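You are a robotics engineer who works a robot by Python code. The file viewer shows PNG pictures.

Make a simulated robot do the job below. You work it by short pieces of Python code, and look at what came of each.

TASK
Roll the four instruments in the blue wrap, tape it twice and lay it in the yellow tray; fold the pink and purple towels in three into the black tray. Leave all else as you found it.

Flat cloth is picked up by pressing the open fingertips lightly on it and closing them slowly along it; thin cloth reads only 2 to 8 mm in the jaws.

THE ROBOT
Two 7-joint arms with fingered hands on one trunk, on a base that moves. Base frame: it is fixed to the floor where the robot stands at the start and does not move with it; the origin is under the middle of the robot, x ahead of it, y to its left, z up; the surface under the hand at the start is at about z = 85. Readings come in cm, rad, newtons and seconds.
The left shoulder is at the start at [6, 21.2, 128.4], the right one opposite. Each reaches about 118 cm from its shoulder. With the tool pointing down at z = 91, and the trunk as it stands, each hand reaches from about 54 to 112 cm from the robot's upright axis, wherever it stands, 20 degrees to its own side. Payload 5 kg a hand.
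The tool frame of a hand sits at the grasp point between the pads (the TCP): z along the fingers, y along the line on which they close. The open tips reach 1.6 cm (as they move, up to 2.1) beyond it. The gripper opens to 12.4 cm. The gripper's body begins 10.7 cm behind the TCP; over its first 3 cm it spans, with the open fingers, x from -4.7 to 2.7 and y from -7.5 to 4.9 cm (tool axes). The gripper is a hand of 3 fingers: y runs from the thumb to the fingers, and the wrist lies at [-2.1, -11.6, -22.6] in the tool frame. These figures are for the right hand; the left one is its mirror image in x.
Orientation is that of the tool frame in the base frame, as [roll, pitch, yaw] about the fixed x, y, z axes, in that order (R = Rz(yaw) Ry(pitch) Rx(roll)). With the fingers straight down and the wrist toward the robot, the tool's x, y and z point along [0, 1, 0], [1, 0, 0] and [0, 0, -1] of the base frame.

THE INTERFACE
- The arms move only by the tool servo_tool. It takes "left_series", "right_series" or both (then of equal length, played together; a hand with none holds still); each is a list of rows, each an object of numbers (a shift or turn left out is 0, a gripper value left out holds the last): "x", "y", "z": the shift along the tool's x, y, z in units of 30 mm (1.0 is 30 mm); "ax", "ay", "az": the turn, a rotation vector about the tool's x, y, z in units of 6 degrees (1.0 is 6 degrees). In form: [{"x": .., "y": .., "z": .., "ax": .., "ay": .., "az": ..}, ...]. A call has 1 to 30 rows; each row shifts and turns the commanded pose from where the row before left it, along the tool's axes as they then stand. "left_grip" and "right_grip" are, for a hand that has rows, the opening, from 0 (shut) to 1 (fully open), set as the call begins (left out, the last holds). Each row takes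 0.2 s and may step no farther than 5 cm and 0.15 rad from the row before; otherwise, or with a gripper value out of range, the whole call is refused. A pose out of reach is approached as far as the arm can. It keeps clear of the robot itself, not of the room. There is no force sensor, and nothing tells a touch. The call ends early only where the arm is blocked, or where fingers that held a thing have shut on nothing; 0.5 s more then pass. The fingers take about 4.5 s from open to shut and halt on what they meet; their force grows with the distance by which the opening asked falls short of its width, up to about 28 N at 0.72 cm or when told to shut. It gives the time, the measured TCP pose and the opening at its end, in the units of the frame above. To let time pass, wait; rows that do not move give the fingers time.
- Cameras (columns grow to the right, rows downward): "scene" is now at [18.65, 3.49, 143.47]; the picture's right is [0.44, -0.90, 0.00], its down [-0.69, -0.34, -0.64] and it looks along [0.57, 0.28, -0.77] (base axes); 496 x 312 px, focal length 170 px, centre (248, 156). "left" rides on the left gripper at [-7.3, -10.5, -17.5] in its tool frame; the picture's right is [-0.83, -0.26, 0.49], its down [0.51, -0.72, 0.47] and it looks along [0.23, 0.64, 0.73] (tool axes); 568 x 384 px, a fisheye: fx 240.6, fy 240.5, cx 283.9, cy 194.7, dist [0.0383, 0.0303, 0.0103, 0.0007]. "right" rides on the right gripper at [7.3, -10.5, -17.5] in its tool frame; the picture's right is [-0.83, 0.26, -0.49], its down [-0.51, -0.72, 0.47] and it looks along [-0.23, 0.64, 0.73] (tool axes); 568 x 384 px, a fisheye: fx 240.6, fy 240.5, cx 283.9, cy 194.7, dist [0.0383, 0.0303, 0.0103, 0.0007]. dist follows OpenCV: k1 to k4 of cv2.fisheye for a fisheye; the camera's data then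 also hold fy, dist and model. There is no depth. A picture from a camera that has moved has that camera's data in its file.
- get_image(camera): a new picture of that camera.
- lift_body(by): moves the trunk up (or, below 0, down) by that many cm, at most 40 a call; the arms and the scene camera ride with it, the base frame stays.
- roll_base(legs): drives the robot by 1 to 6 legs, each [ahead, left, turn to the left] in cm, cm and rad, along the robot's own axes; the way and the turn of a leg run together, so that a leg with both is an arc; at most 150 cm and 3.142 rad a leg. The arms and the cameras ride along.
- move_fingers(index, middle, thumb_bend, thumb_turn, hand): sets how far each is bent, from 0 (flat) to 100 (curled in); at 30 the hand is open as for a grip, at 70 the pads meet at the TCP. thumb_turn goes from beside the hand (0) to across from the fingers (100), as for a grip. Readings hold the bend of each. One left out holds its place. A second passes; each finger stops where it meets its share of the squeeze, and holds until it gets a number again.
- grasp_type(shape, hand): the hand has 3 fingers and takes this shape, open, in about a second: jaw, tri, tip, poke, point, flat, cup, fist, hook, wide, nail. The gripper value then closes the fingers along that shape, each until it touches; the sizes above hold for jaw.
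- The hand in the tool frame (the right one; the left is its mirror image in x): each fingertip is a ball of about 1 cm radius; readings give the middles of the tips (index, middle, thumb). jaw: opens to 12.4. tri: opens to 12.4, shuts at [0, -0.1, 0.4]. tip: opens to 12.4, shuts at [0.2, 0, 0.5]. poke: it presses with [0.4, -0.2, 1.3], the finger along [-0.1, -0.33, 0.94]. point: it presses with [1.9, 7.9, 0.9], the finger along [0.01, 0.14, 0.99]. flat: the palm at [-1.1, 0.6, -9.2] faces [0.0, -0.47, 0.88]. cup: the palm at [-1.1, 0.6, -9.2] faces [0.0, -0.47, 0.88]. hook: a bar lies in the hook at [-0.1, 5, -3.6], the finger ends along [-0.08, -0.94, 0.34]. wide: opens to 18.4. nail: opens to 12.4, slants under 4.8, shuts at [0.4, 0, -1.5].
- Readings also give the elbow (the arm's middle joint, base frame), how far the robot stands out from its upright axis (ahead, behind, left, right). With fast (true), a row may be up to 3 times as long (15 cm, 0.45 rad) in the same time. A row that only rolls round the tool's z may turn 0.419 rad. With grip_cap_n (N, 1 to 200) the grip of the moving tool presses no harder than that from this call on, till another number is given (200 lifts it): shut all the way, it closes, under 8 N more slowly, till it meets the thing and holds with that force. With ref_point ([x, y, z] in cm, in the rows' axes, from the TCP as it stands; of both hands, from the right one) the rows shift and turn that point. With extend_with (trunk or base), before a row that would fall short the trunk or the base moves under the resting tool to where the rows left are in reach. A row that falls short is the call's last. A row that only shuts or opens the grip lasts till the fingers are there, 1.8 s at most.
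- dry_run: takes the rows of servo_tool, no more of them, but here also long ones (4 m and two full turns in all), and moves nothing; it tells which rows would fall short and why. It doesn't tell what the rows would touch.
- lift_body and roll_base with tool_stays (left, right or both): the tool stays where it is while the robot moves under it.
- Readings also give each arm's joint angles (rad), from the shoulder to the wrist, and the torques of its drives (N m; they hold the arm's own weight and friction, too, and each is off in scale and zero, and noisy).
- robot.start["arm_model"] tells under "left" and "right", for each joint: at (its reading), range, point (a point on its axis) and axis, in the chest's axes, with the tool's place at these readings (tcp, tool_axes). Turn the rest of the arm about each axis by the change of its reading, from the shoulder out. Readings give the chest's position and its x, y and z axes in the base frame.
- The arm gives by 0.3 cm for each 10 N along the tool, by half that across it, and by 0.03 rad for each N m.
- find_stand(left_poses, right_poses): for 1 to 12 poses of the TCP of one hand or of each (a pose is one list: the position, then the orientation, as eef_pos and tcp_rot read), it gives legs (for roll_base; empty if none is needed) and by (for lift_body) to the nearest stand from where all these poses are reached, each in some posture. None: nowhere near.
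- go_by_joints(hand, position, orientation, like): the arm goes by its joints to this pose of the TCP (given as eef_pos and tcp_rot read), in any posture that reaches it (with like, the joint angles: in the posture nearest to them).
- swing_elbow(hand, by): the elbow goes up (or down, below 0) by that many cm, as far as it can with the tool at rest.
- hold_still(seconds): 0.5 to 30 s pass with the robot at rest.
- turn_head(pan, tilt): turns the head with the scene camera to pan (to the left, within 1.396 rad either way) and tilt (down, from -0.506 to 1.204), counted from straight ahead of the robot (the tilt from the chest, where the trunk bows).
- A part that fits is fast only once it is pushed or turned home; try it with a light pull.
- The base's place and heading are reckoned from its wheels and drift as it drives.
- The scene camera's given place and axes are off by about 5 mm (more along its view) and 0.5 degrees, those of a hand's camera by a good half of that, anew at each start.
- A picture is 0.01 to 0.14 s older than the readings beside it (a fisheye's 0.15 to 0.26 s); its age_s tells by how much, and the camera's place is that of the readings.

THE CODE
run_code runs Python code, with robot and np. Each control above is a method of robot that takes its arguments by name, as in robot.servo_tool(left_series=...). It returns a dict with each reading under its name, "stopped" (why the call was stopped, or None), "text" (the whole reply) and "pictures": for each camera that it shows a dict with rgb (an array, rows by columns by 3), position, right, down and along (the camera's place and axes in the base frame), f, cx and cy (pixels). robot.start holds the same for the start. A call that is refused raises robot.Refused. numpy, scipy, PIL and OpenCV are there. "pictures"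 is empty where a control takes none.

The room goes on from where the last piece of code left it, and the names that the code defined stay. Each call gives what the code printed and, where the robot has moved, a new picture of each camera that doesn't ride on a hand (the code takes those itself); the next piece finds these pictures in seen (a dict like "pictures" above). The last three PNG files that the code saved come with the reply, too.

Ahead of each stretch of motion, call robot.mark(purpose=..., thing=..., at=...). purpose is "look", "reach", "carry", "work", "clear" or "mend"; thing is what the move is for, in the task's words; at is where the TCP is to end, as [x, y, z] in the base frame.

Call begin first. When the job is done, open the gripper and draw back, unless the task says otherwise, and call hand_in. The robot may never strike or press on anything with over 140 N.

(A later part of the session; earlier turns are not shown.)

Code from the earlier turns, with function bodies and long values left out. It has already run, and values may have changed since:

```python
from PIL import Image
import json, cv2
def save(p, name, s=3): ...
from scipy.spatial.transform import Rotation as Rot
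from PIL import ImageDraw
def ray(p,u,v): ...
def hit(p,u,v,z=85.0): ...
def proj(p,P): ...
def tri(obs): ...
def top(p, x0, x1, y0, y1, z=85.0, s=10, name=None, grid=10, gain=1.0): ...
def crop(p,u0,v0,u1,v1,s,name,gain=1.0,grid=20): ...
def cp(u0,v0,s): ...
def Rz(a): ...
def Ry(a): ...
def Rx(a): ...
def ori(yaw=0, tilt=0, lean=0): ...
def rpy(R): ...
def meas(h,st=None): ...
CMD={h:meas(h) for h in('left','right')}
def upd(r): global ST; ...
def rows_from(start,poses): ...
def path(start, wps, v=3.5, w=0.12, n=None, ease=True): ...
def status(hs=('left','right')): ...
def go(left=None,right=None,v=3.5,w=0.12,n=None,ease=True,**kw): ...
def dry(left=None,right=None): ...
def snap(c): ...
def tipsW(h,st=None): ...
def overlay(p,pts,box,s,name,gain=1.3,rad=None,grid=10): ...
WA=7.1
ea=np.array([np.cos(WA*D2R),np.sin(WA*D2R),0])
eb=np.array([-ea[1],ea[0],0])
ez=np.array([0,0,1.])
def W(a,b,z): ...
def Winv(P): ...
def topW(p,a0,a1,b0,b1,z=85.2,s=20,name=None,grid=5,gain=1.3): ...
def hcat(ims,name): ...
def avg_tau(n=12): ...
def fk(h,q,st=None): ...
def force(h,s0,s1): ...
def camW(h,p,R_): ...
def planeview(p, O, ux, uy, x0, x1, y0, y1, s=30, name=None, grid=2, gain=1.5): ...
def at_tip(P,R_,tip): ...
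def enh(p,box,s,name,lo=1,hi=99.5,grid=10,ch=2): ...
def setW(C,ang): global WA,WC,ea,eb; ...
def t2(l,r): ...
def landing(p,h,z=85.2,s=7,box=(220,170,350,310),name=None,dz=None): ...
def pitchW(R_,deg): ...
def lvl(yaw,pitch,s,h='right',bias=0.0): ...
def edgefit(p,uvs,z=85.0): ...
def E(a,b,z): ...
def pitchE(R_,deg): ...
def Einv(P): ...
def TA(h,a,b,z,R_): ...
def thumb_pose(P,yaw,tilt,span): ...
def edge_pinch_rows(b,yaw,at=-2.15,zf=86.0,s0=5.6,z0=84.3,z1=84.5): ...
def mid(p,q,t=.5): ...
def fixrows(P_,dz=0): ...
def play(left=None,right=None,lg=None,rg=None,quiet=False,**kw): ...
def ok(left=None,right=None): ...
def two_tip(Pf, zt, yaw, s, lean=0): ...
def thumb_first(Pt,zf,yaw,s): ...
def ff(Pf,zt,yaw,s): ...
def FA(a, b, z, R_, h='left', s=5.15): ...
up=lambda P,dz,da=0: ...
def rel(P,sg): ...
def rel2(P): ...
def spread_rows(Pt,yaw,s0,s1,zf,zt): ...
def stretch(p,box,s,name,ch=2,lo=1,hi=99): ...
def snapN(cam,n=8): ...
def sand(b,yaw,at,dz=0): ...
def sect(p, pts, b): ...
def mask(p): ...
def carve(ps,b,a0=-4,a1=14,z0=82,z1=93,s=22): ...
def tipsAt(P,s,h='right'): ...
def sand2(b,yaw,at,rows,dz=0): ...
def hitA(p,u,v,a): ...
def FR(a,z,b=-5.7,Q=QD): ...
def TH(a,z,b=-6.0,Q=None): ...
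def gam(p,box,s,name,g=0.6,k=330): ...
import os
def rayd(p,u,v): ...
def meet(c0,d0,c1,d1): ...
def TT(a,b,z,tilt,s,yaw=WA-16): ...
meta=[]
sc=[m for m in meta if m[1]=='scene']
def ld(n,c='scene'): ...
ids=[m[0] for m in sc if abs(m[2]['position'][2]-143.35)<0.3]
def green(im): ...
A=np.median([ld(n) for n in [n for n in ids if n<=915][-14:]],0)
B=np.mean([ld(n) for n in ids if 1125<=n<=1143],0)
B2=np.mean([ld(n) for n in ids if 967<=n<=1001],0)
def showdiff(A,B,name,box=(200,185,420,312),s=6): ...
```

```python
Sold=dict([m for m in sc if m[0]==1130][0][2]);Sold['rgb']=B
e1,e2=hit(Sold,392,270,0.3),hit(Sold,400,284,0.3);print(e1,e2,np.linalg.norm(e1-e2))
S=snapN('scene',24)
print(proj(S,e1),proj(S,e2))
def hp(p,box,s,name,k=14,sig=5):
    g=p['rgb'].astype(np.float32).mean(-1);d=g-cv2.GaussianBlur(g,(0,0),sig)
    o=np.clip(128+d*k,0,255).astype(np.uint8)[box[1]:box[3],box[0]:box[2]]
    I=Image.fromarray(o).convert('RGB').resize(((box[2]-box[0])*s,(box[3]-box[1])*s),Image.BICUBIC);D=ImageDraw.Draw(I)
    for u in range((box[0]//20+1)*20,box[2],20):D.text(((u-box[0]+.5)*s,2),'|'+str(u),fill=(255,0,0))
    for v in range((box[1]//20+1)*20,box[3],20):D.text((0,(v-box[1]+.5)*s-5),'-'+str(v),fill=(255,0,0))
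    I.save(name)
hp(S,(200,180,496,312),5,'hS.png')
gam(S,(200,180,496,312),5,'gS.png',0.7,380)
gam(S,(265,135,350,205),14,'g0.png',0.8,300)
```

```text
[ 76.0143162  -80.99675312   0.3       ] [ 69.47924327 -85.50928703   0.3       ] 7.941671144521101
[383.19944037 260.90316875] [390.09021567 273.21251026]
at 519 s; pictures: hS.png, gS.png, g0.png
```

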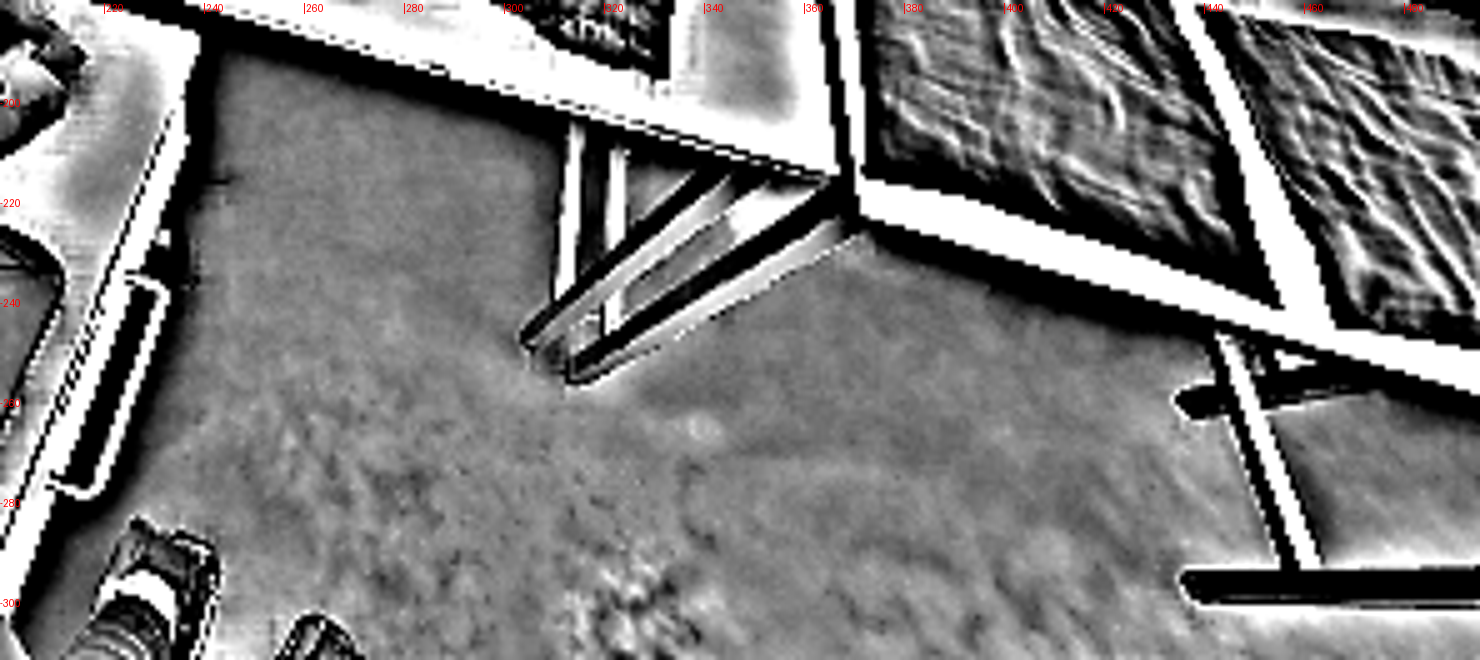

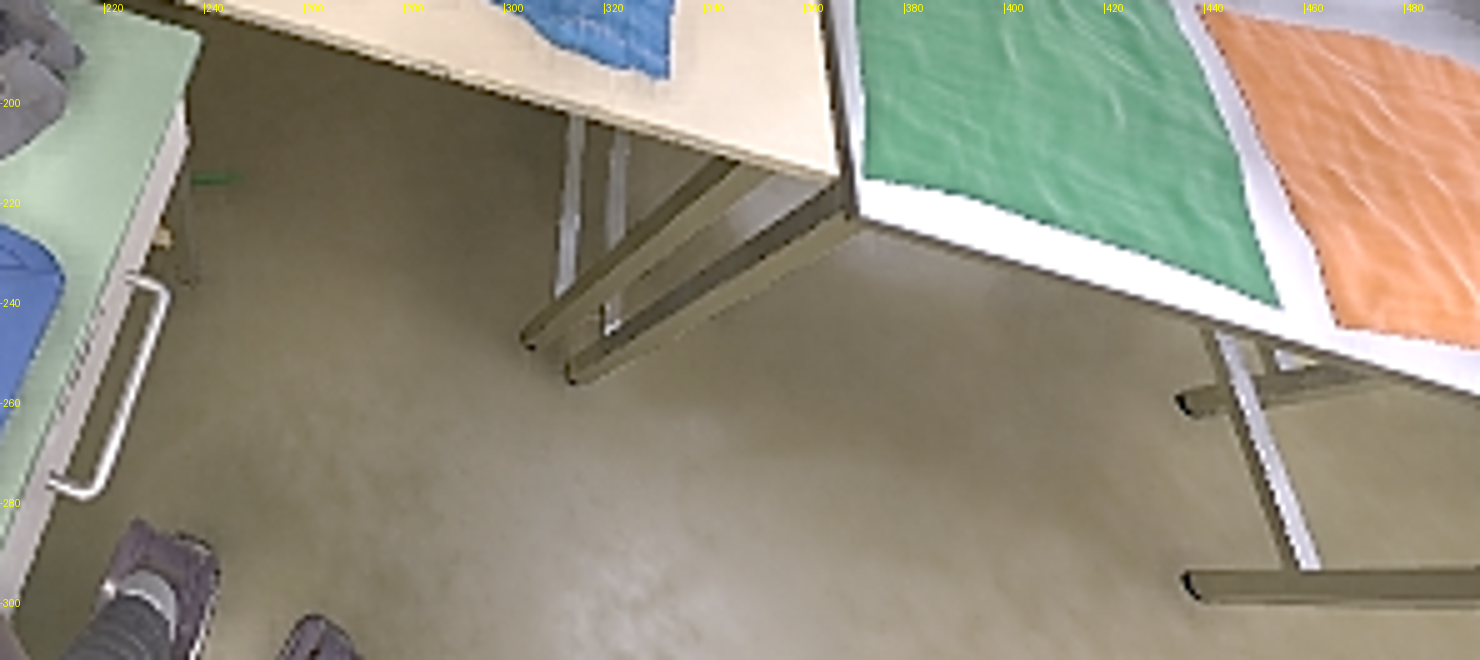

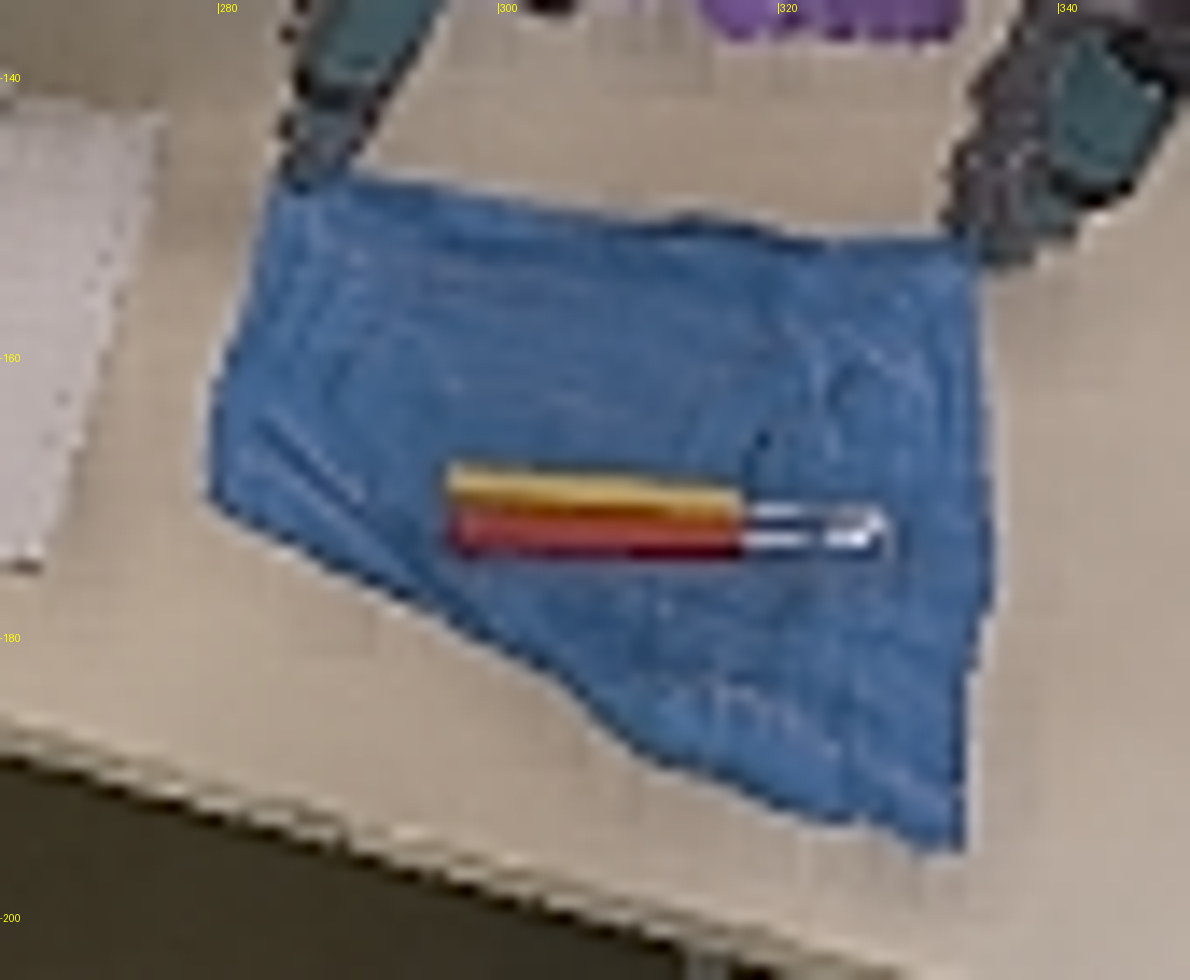

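```python
pl,Ql=CMD['left'];p,Q=CMD['right']
wL=[(W(26.8,14.1,87.4),ori(WA-16,-18)),(W(27.8,14.2,86.6),ori(WA-16,-28))]
wR=[(W(28.9,-11.0,87.5),pitchW(Q,-12)),(W(29.5,-11.1,86.7),pitchW(Q,-22))]
N=8
PL=path(CMD['left'],wL,1,0.12,N);PR=path(CMD['right'],wR,1,0.12,N)
def away(P,steps): return [(P[0]+ea*a+ez*z+eb*b,P[1]) for a,b,z in steps]
st=[(0,0,0.1),(0.1,0,0.3),(0.4,0,0.6),(0.9,0,1.1),(1.3,0,2.0),(1.3,0,3.2),(1.0,0,4.5)]
if ok(PL+away(PL[-1],st),PR+away(PR[-1],st)):
    robot.mark(purpose='mend',thing='blue wrap',at=list(map(float,wL[-1][0])))
    r=play(PL,PR,quiet=True)
    R=snapN('right',2);gam(R,(0,90,340,330),3,'gR0.png',0.8,300)
    robot.mark(purpose='clear',thing='blue wrap',at=list(map(float,wL[-1][0]+ez*4.5)))
    r=play(away(PL[-1],st),away(PR[-1],st),lg=0.22,rg=0.22)
L=snapN('left',6); R=snapN('right',3)
gam(R,(0,90,340,384),3,'gR.png',0.8,300)
gam(L,(240,60,568,384),3,'gL.png',0.8,300)
```

```text
left t 522.8 pos [77.69 12.14 91.23] err [ 0.01 -0.16  0.13] rot err [ 0.2 -0.1 -0.1] w 2.9 tips [[-0.21, 2.43, 0.45], [1.29, -0.39, -5.68], [0.03, -2.47, 0.39]] 
   q [1.475, 0.483, -1.583, 1.196, 1.311, -1.239, 0.621] tau [45.5, 2.4, 17.4, -0.54, 0.01, 0.27, 0.11] elbow [43.8, 40.21, 126.02] bend [60.0, 93.0, 61.0, 100.0]
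right t 522.8 pos [ 83.08 -12.59  91.16] err [-0.03 -0.12 -0.04] rot err [-0.1  0.   0.1] w 2.89 tips [[0.87, 2.3, 0.55], [-1.65, 2.37, 0.4], [-0.04, -2.54, 0.37]] 
   q [1.66, 0.382, -1.99, 0.962, 1.822, -0.948, 0.344] tau [56.56, -0.68, 15.35, -5.62, 0.22, 0.41, 0.34] elbow [46.6, -36.01, 132.5] bend [61.0, 61.0, 61.0, 100.0]
at 523 s; pictures: scene, gR0.png, gR.png, gL.png
```

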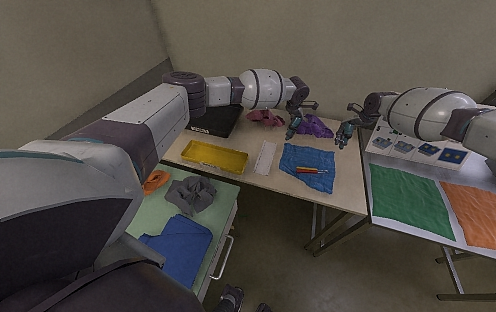

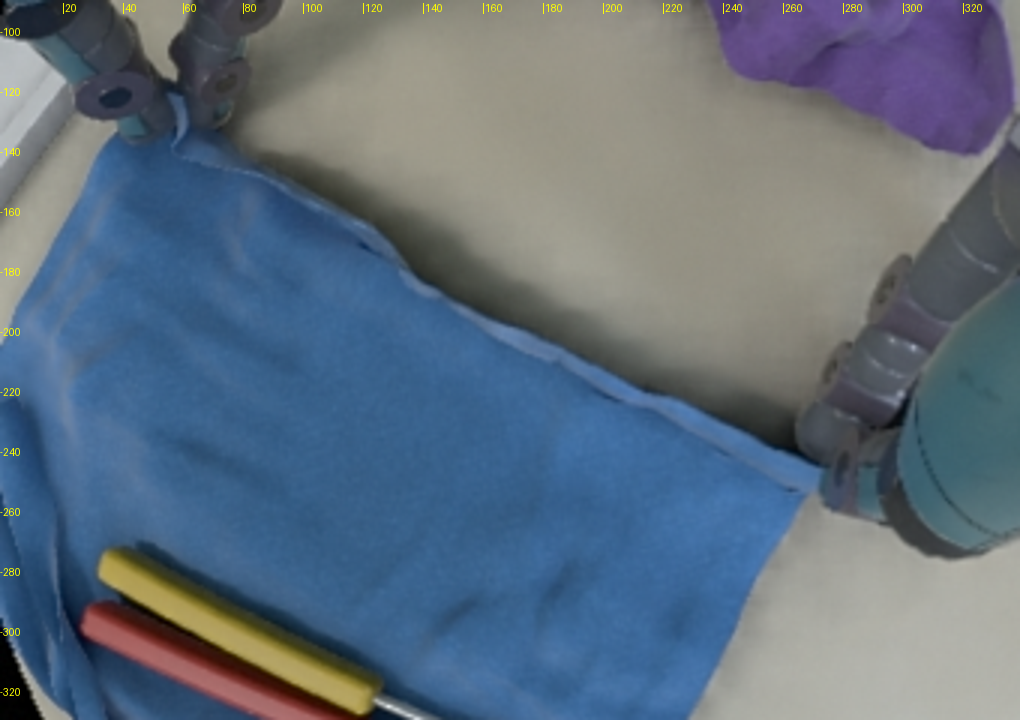

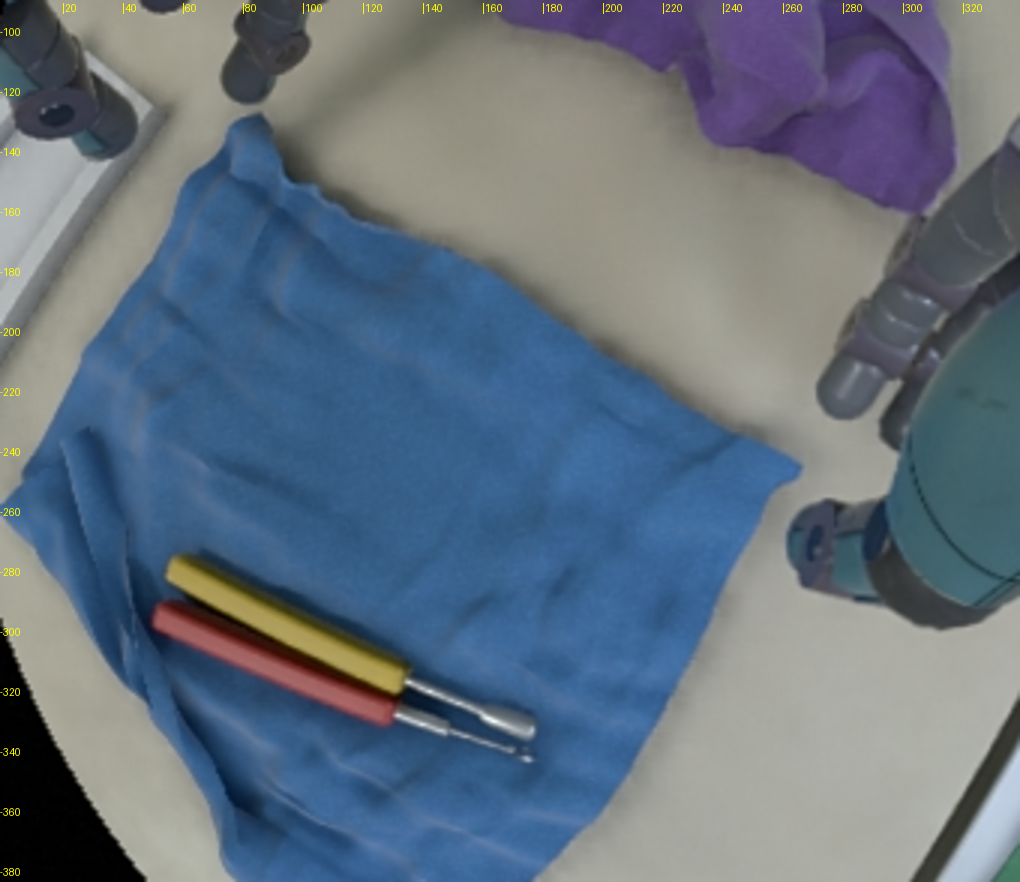

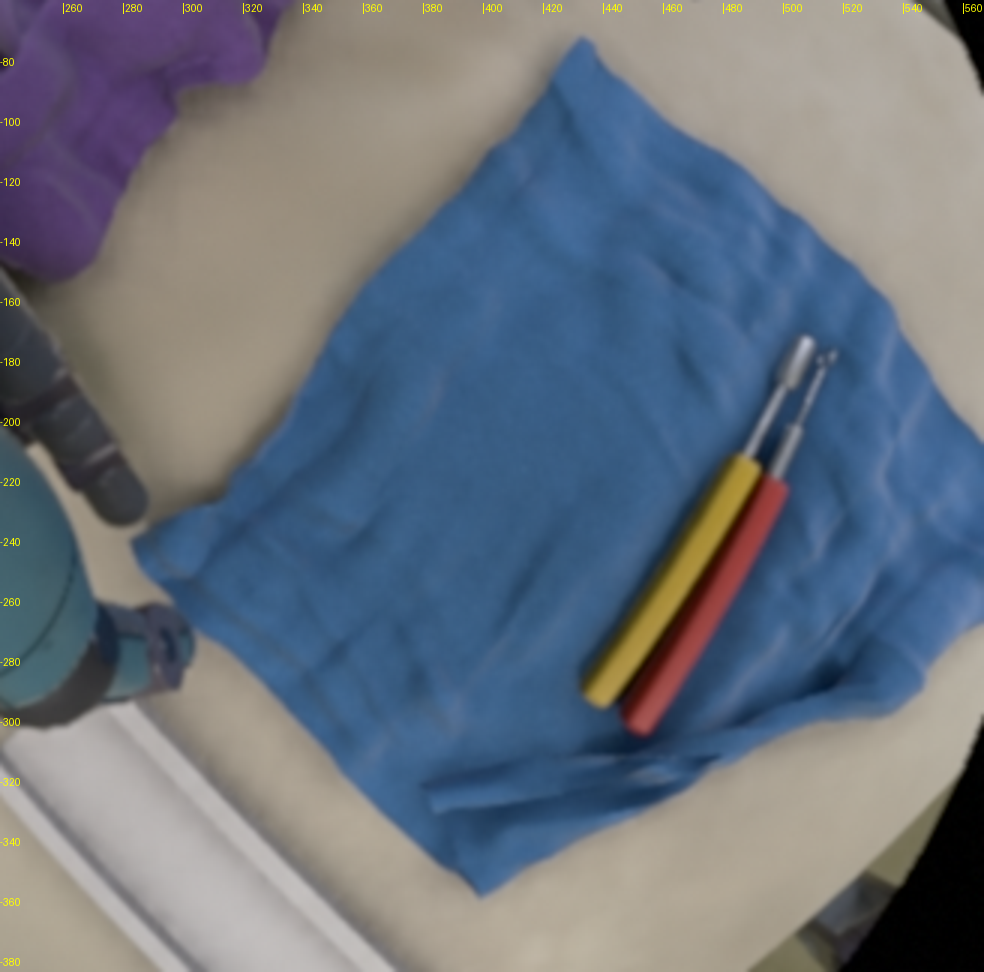

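```python
L0_=L;R0__=R
print([Winv(hit(L,*uv,85.4)).round(1) for uv in [(382,322),(384,330),(400,357),(478,313),(535,297),(547,287)]])
wL=[(W(20,14,93),ori(WA-16,0)),(W(12.5,13.5,91.5),ori(WA-16,22))]
wR=[(W(22,-11,93),ori(WA+10,0)),(W(12,-8,93),ori(WA+25,15))]
N=12
PL=path(CMD['left'],wL,1,0.12,N);PR=path(CMD['right'],wR,1,0.12,N)
if ok(PL,PR):
    robot.mark(purpose='mend',thing='blue wrap',at=list(map(float,wL[-1][0])))
    r=play(PL,PR,quiet=True)
L=snapN('left',10); R=snapN('right',10)
gam(R,(40,120,340,370),4,'gR.png',0.8,320)
gam(L,(240,140,480,330),5,'gL.png',0.8,320)
topW(R,2,20,-12,18,85.3,38,'tR.png',2,1.7)
```

```text
[array([15.4, 13.9, 85.4]), array([14.5, 14.4, 85.4]), array([10.6, 15.3, 85.4]), array([ 8.4,  5.7, 85.4]), array([ 4.6, -0.1, 85.4]), array([ 4.3, -1.8, 85.4])]
at 526 s; pictures: scene, gR.png, gL.png, tR.png
```

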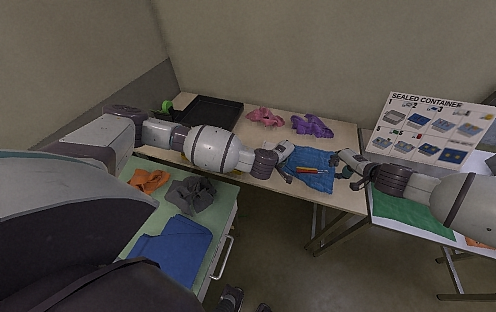

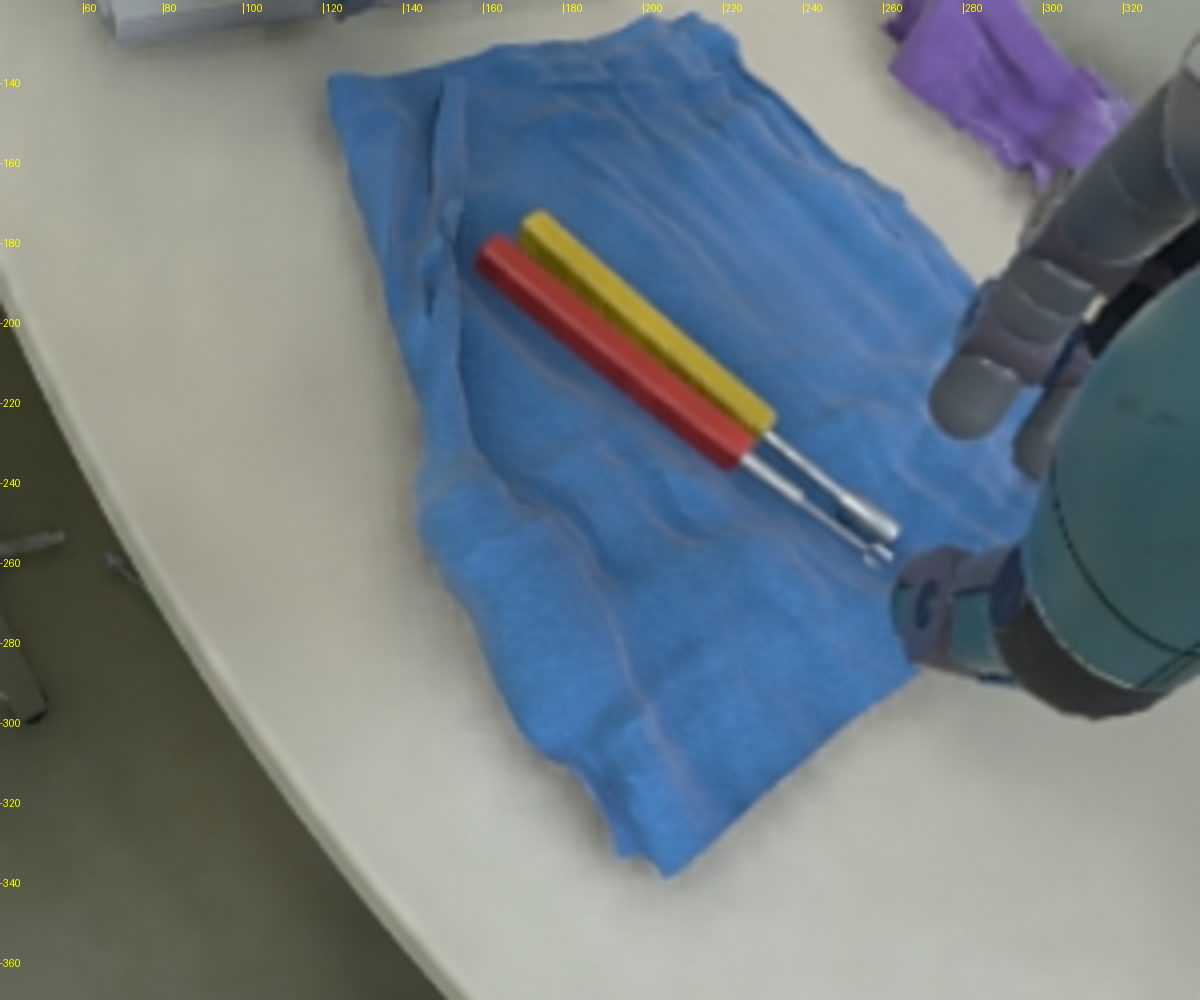

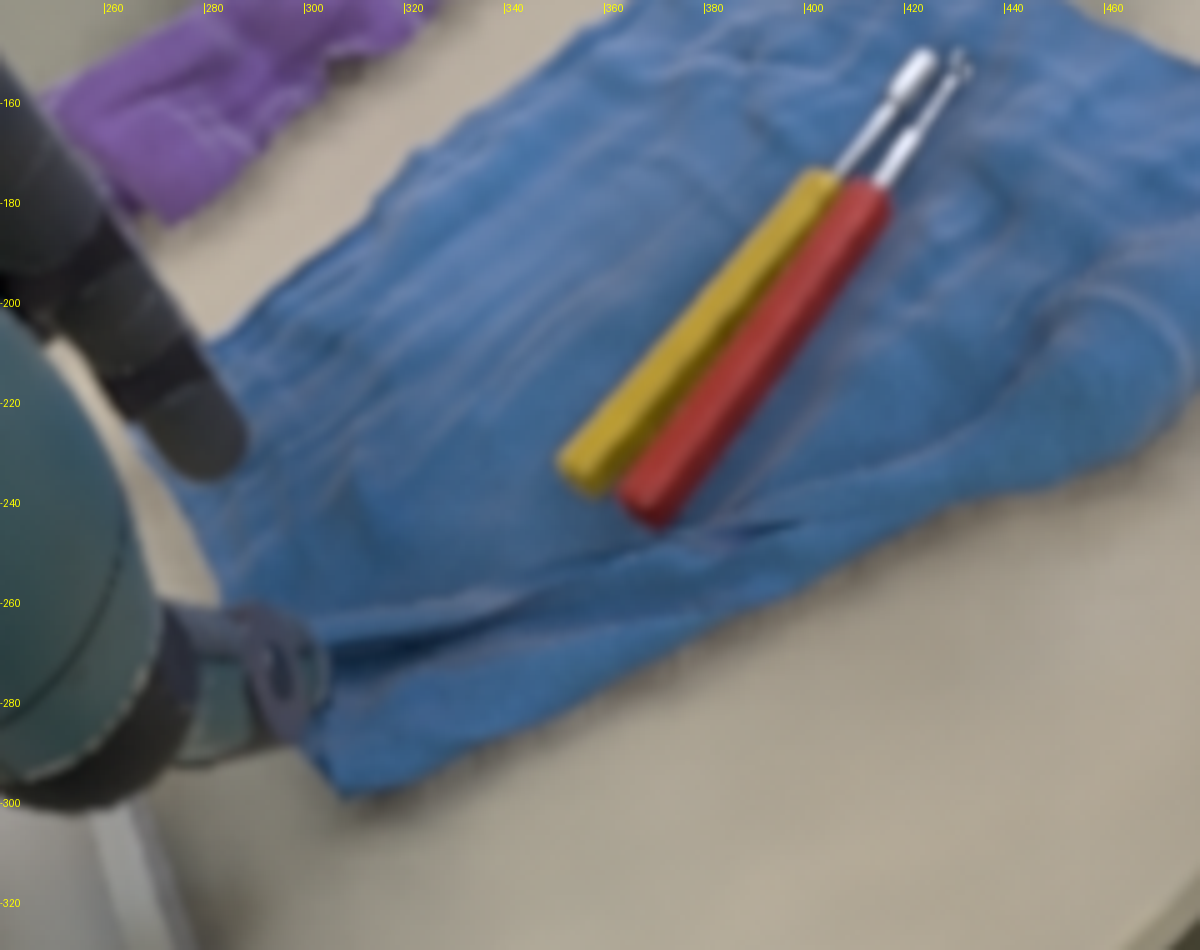

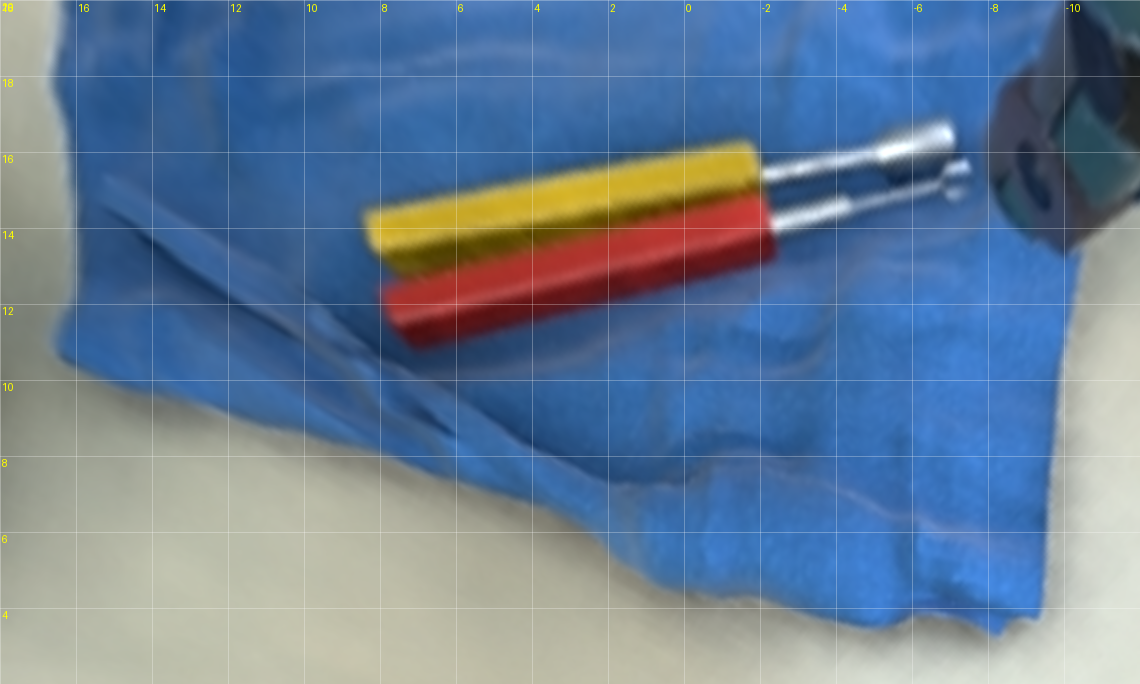

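```python
R=snapN('right',20)
gam(R,(0,205,100,320),9,'gR.png',0.6,420)
for uv in [(55,253.5),(40,256.5),(25,259),(15,261),(66,258.5),(77,269),(48,298)]:
    print(uv,hit(R,*uv,0.4).round(1))
top(R,30,70,20,70,0.4,16,'tF.png',5,3.0)
```

```text
(55, 253.5) [48.8 45.1  0.4]
(40, 256.5) [42.8 45.8  0.4]
(25, 259) [37.  46.8  0.4]
(15, 261) [33.2 47.2  0.4]
(66, 258.5) [52.4 41.3  0.4]
(77, 269) [55.1 35.1  0.4]
(48, 298) [40.9 27.8  0.4]
at 526 s; pictures: gR.png, tF.png
```

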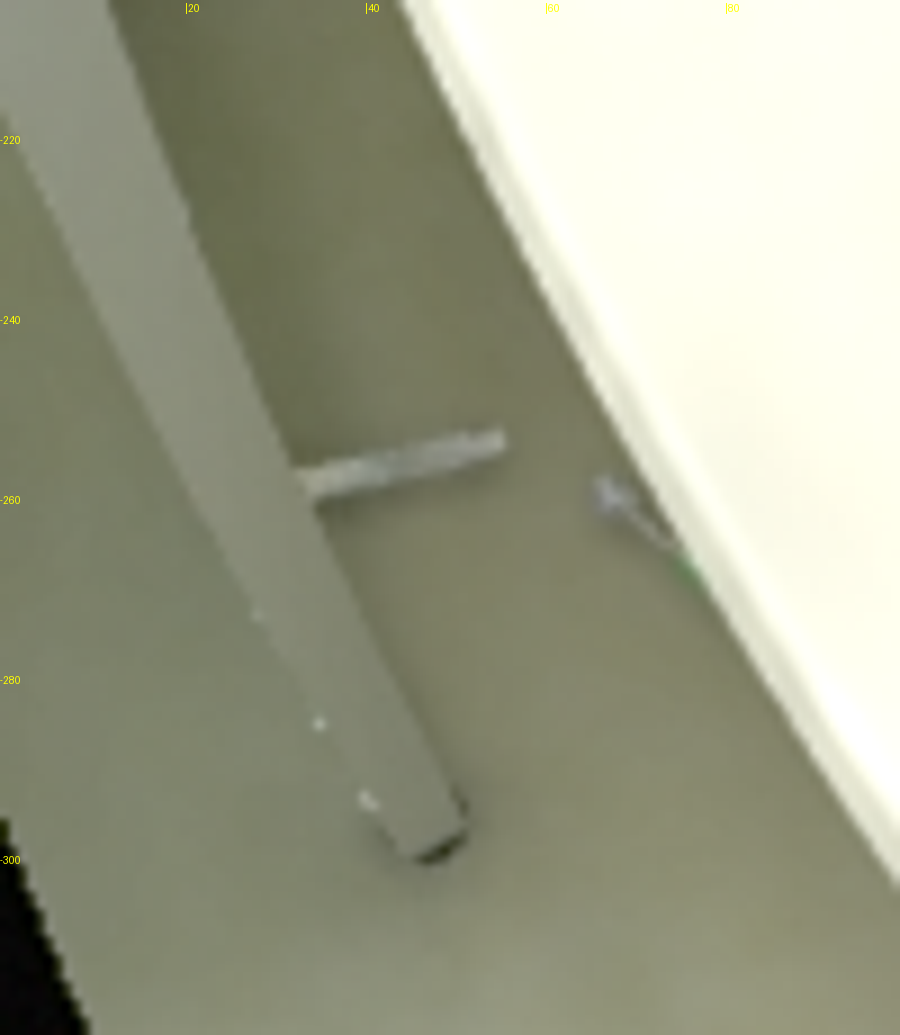

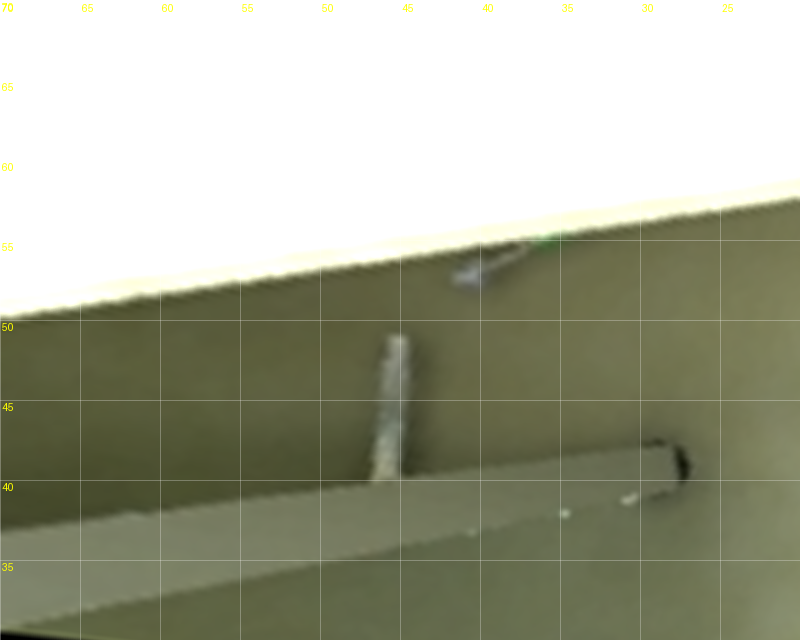

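```python
P0s=robot.start['pictures']['scene']
for q in [(49,45.1,0.4),(40,46.2,0.4),(41,28,0)]: print(proj(P0s,np.array(q)))
early=np.median([ld(n) for n in [m[0] for m in sc if 0<m[0]<400 and abs(m[2]['position'][2]-143.35)<0.3][:12] if os.path.exists(f'pics/{n}_scene.png')],0)
i1=gam(P0s,(210,205,255,250),12,'a.png',0.6,380);i2=gam({'rgb':A},(210,205,255,250),12,'b.png',0.6,380);i3=gam({'rgb':B},(210,205,255,250),12,'c.png',0.6,380)
hcat([i1,i2,i3],'h.png')
os.remove('a.png');os.remove('b.png');os.remove('c.png')
```

```text
[218.93467352 223.70206375]
[211.62359637 233.51001143]
[232.27082214 243.57043951]
numpy/_core/fromnumeric.py:3860: RuntimeWarning: Mean of empty slice.
  return _methods._mean(a, axis=axis, dtype=dtype,
numpy/_core/_methods.py:144: RuntimeWarning: invalid value encountered in scalar divide
  ret = ret.dtype.type(ret / rcount)
at 526 s; pictures: h.png
```

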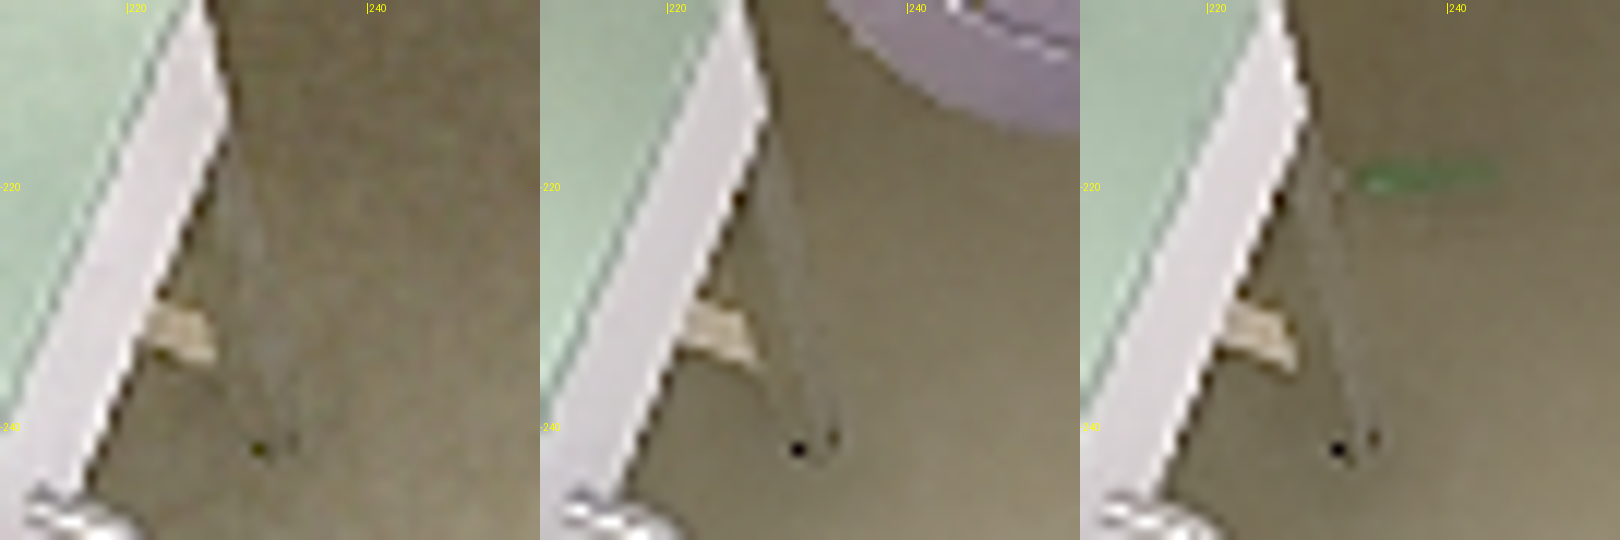

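```python
Q_=np.array([46,45.5,0.4]);cand=[]
for n,c,j in meta:
    if c=='scene':continue
    o=np.array(j['position'])
    t=(o[2]-85)/(o[2]-0.4);x=Winv(o+(Q_-o)*t)
    t2_=(o[2]-80)/(o[2]-0.4);y=o+(Q_-o)*t2_
    if (o[2]>85 and x[0]>-1.5) or (y[1]>24 and y[0]<47):continue
    d=Q_-o;d/=np.linalg.norm(d)
    if d@np.array(j['along'])<0.4:continue
    u,v=proj(j,Q_)
    if 5<u<563 and 5<v<379: cand.append((n,c,round(u),round(v)))
print(len(cand),cand[::max(1,len(cand)//40)])
print(min(m[0] for m in meta),[m[0] for m in meta][:10])
```

```text
71 [(265, 'right', 87, 99), (270, 'right', 60, 40), (274, 'right', 98, 109), (313, 'right', 94, 113), (370, 'right', 22, 272), (391, 'right', 49, 250), (401, 'right', 27, 318), (461, 'left', 313, 367), (462, 'right', 52, 226), (465, 'left', 315, 378), (466, 'right', 53, 226), (471, 'right', 53, 226), (476, 'right', 53, 226), (481, 'right', 53, 226), (485, 'left', 302, 326), (486, 'right', 54, 225), (489, 'left', 305, 334), (490, 'right', 53, 226), (494, 'left', 297, 325), (495, 'right', 53, 226), (501, 'right', 44, 258), (517, 'right', 43, 303), (523, 'right', 116, 252), (547, 'right', 31, 240), (553, 'right', 27, 243), (557, 'left', 306, 351), (558, 'right', 47, 225), (560, 'left', 306, 351), (561, 'left', 306, 351), (562, 'left', 306, 351), (563, 'left', 306, 351), (564, 'right', 47, 225), (565, 'right', 47, 225), (566, 'right', 47, 225), (567, 'right', 47, 225), (570, 'left', 304, 348), (571, 'right', 48, 223), (574, 'left', 302, 340), (575, 'right', 55, 216), (578, 'left', 301, 330), (579, 'right', 64, 207), (584, 'left', 293, 315), (585, 'right', 84, 181), (589, 'left', 291, 310), (590, 'right', 88, 176), (597, 'right', 8, 276), (619, 'right', 66, 241), (625, 'right', 70, 240), (631, 'right', 70, 240), (632, 'right', 70, 240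), (633, 'right', 70, 240), (638, 'right', 67, 234), (642, 'right', 67, 234), (650, 'right', 67, 234), (651, 'right', 67, 234), (652, 'right', 67, 234), (653, 'right', 67, 234), (654, 'right', 67, 234), (655, 'right', 67, 234), (668, 'right', 67, 234), (669, 'right', 67, 234), (670, 'right', 67, 234), (671, 'right', 67, 234), (672, 'right', 67, 234), (673, 'right', 67, 234), (674, 'right', 67, 234), (675, 'right', 67, 234), (676, 'right', 67, 234), (677, 'right', 67, 234), (678, 'right', 67, 234), (679, 'right', 67, 234)]
0 [0, 0, 0, 1, 2, 3, 4, 7, 9, 10]
at 526 s; pictures: none, as the robot has not moved
```

```python
def ldp(n,c):
    j=dict([m for m in meta if m[0]==n and m[1]==c][0][2]);j['rgb']=ld(n,c);return j
ims=[]
for n,c in [(523,'right'),(589,'left'),(619,'right'),(668,'right')]:
    p=ldp(n,c)
    for k in('fy','dist','model'):
        if k not in p and k in R: p[k]=R[k]
    top(p,25,70,20,65,0.4,9,'tmp.png',5,3.0);ims.append(Image.open('tmp.png').copy())
top(R,25,70,20,65,0.4,9,'tmp.png',5,3.0);ims.append(Image.open('tmp.png').copy())
hcat(ims[:3],'h1.png');hcat(ims[3:],'h2.png');os.remove('tmp.png')
```

```text
at 526 s; pictures: h1.png, h2.png
```

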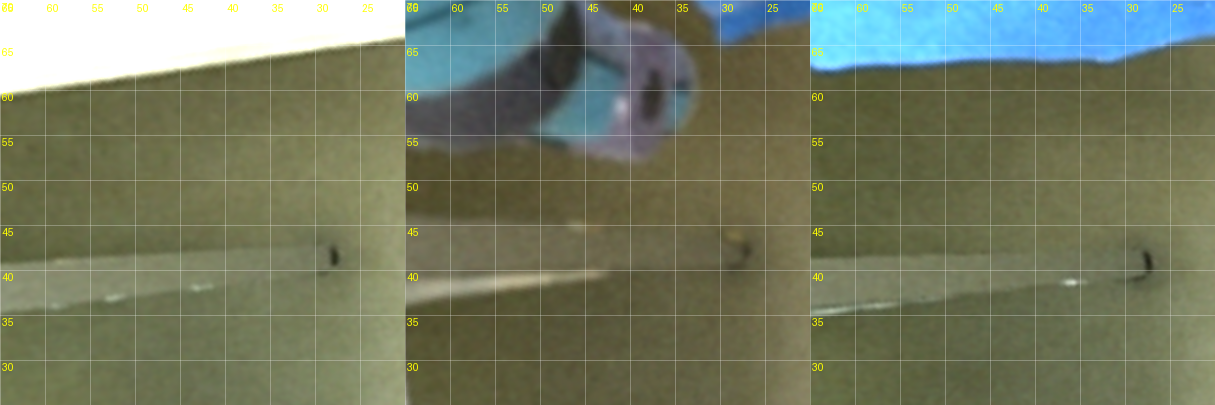

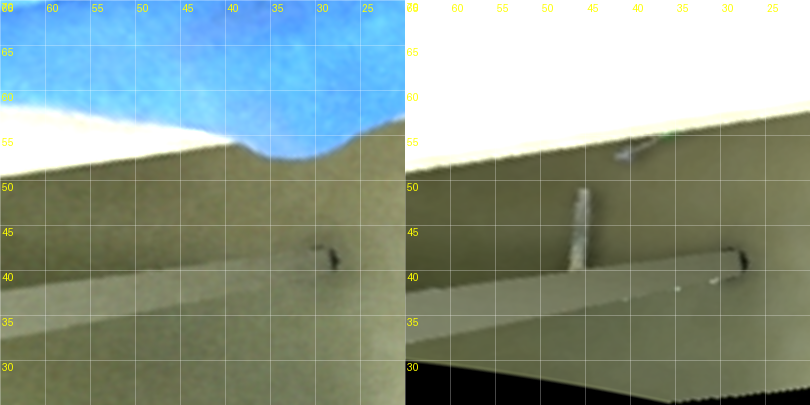

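```python
robot.mark(purpose='look',thing='fallen instruments',at=list(map(float,CMD['right'][0])))
r=robot.turn_head(pan=-1.39,tilt=0.85);upd(r)
SRt=snapN('scene',4);gam(SRt,(0,0,496,312),2,'sRt.png',0.75,330)
r=robot.turn_head(pan=1.39,tilt=0.85);upd(r)
SLt=snapN('scene',4);gam(SLt,(0,0,496,312),2,'sLt.png',0.75,330)
print(robot.start['arm_model']['right'])
```

```text
{'at': [1.91742, 0.55484, -1.32453, 2.03313, 0.98559, -1.68442, 1.36799], 'range': [[-1.15192, 2.96706], [-0.40143, 2.56563], [-2.56563, 2.56563], [0.03491, 2.51327], [-2.86234, 2.86234], [-2.00713, 2.00713], [-3.00197, 3.00197]], 'point': [[2.0, -12.8, 0.0], [2.0, -21.17, 0.0], [13.47, -28.73, 4.14], [41.67, -43.41, 15.26], [44.87, -30.04, 20.11], [44.85, -0.83, 27.07], [49.6, -0.81, 24.29]], 'axis': [[0.0, -1.0, 0.0], [0.3397, 0.0, -0.9405], [0.7994, -0.5268, 0.2888], [-0.4503, -0.2073, 0.8685], [-0.0007, 0.9728, 0.2318], [0.4956, -0.201, 0.845], [0.863, 0.0045, -0.5052]], 'slides': [False, False, False, False, False, False, False], 'tcp': [64.21, 1.41, 10.72], 'tool_axes': [[-0.0041, 1.0, 0.0019], [0.9228, 0.0031, 0.3852], [0.3852, 0.0033, -0.9228]]}
at 531 s; pictures: scene, sRt.png, sLt.png
```

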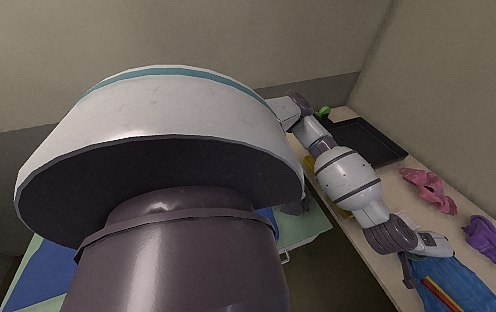

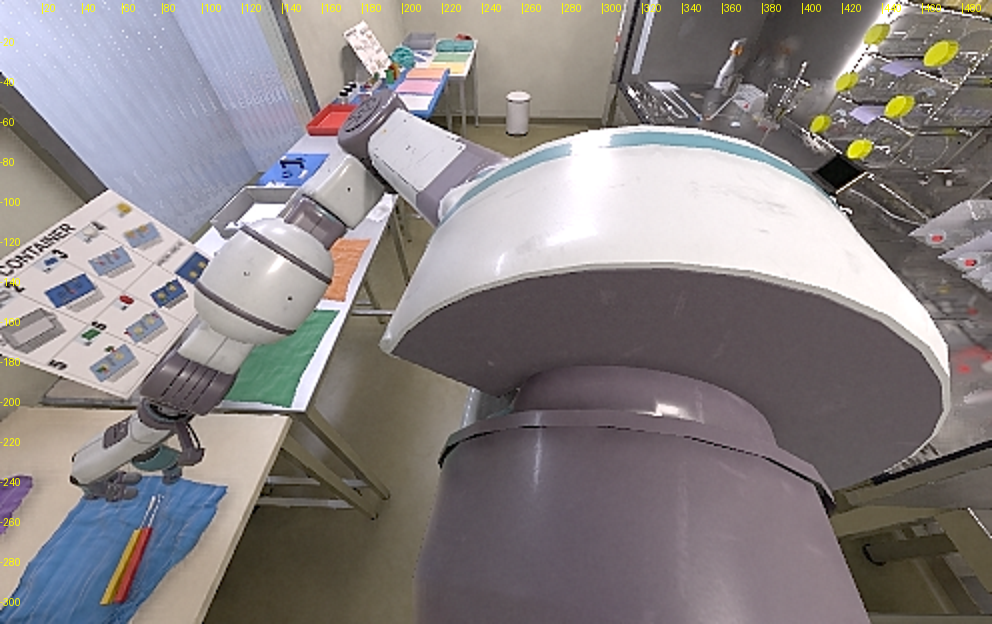

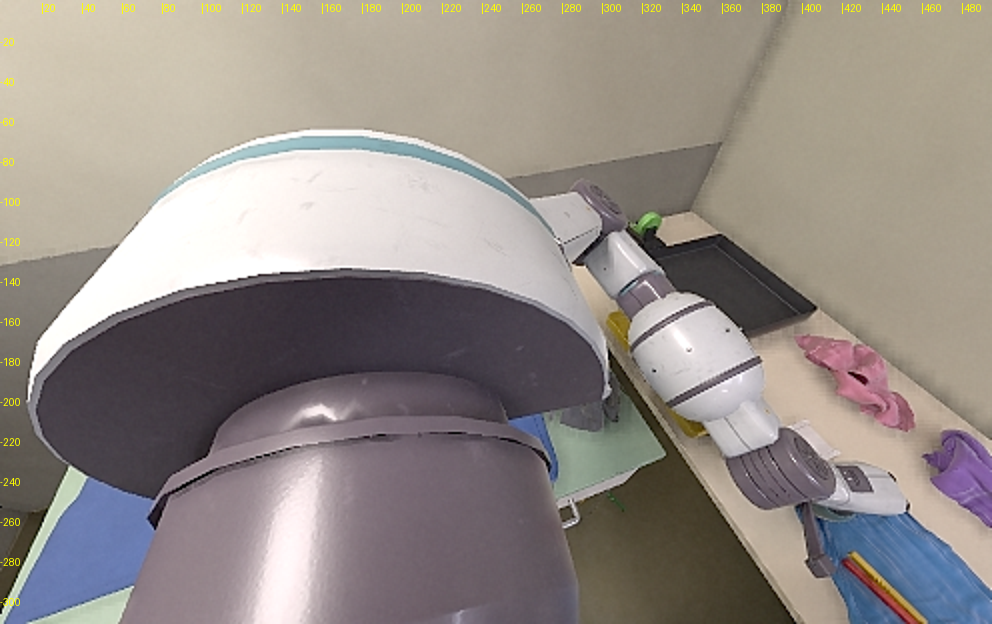

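```python
for nm,p,pts in [('right',SRt,[((435,276),0),((412,248),85),((496,220),85),((412,248),90),((496,220),90),((310,42),90),((310,60),0),((258,68),0),((188,259),0),((194,249),0),((196,161),0),((146,207),85),((152,207),83),((184,120),83)]),
                 ('left',SLt,[((333,227),80),((20,255),80),((3,305),80),((35,233),80),((290,262),72),((345,106),85)])]:
    for uv,z in pts: print(nm,uv,z,hit(p,*uv,z).round(0))
gam(SRt,(396,180,496,312),8,'a.png',0.6,330)
r=robot.find_stand(right_poses=[[46.5,45.3,1.0]+list(Rot.from_matrix(ori(110,0,0)).as_euler('xyz'))]);print(r['text'])
r=robot.find_stand(right_poses=[[59,32.3,1.0]+list(Rot.from_matrix(ori(28,0,0)).as_euler('xyz'))]);print(r['text'])
```

```text
right (435, 276) 0 [-128.  -49.    0.]
right (412, 248) 85 [-50. -34.  85.]
right (496, 220) 85 [-88. -51.  85.]
right (412, 248) 90 [-46. -32.  90.]
right (496, 220) 90 [-81. -48.  90.]
right (310, 42) 90 [ -25. -256.   90.]
right (310, 60) 0 [ -60. -466.    0.]
right (258, 68) 0 [  55. -398.    0.]
right (188, 259) 0 [ 57. -26.   0.]
right (194, 249) 0 [ 55. -34.   0.]
right (196, 161) 0 [  88. -122.    0.]
right (146, 207) 85 [ 54. -31.  85.]
right (152, 207) 83 [ 53. -32.  83.]
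right (184, 120) 83 [ 65. -93.  83.]
left (333, 227) 80 [45. 26. 80.]
left (20, 255) 80 [-77.  38.  80.]
left (3, 305) 80 [-73.  22.  80.]
left (35, 233) 80 [-77.  46.  80.]
left (290, 262) 72 [25. 18. 72.]
left (345, 106) 85 [ 94. 102.  85.]
legs: [[15.0, -7.5, 0.0], [0.0, 0.0, 1.047]]
by: -50.0
legs: [[7.5, 0.0, 0.0], [0.0, 0.0, 0.262]]
by: -50.0
at 531 s; pictures: scene, a.png
```

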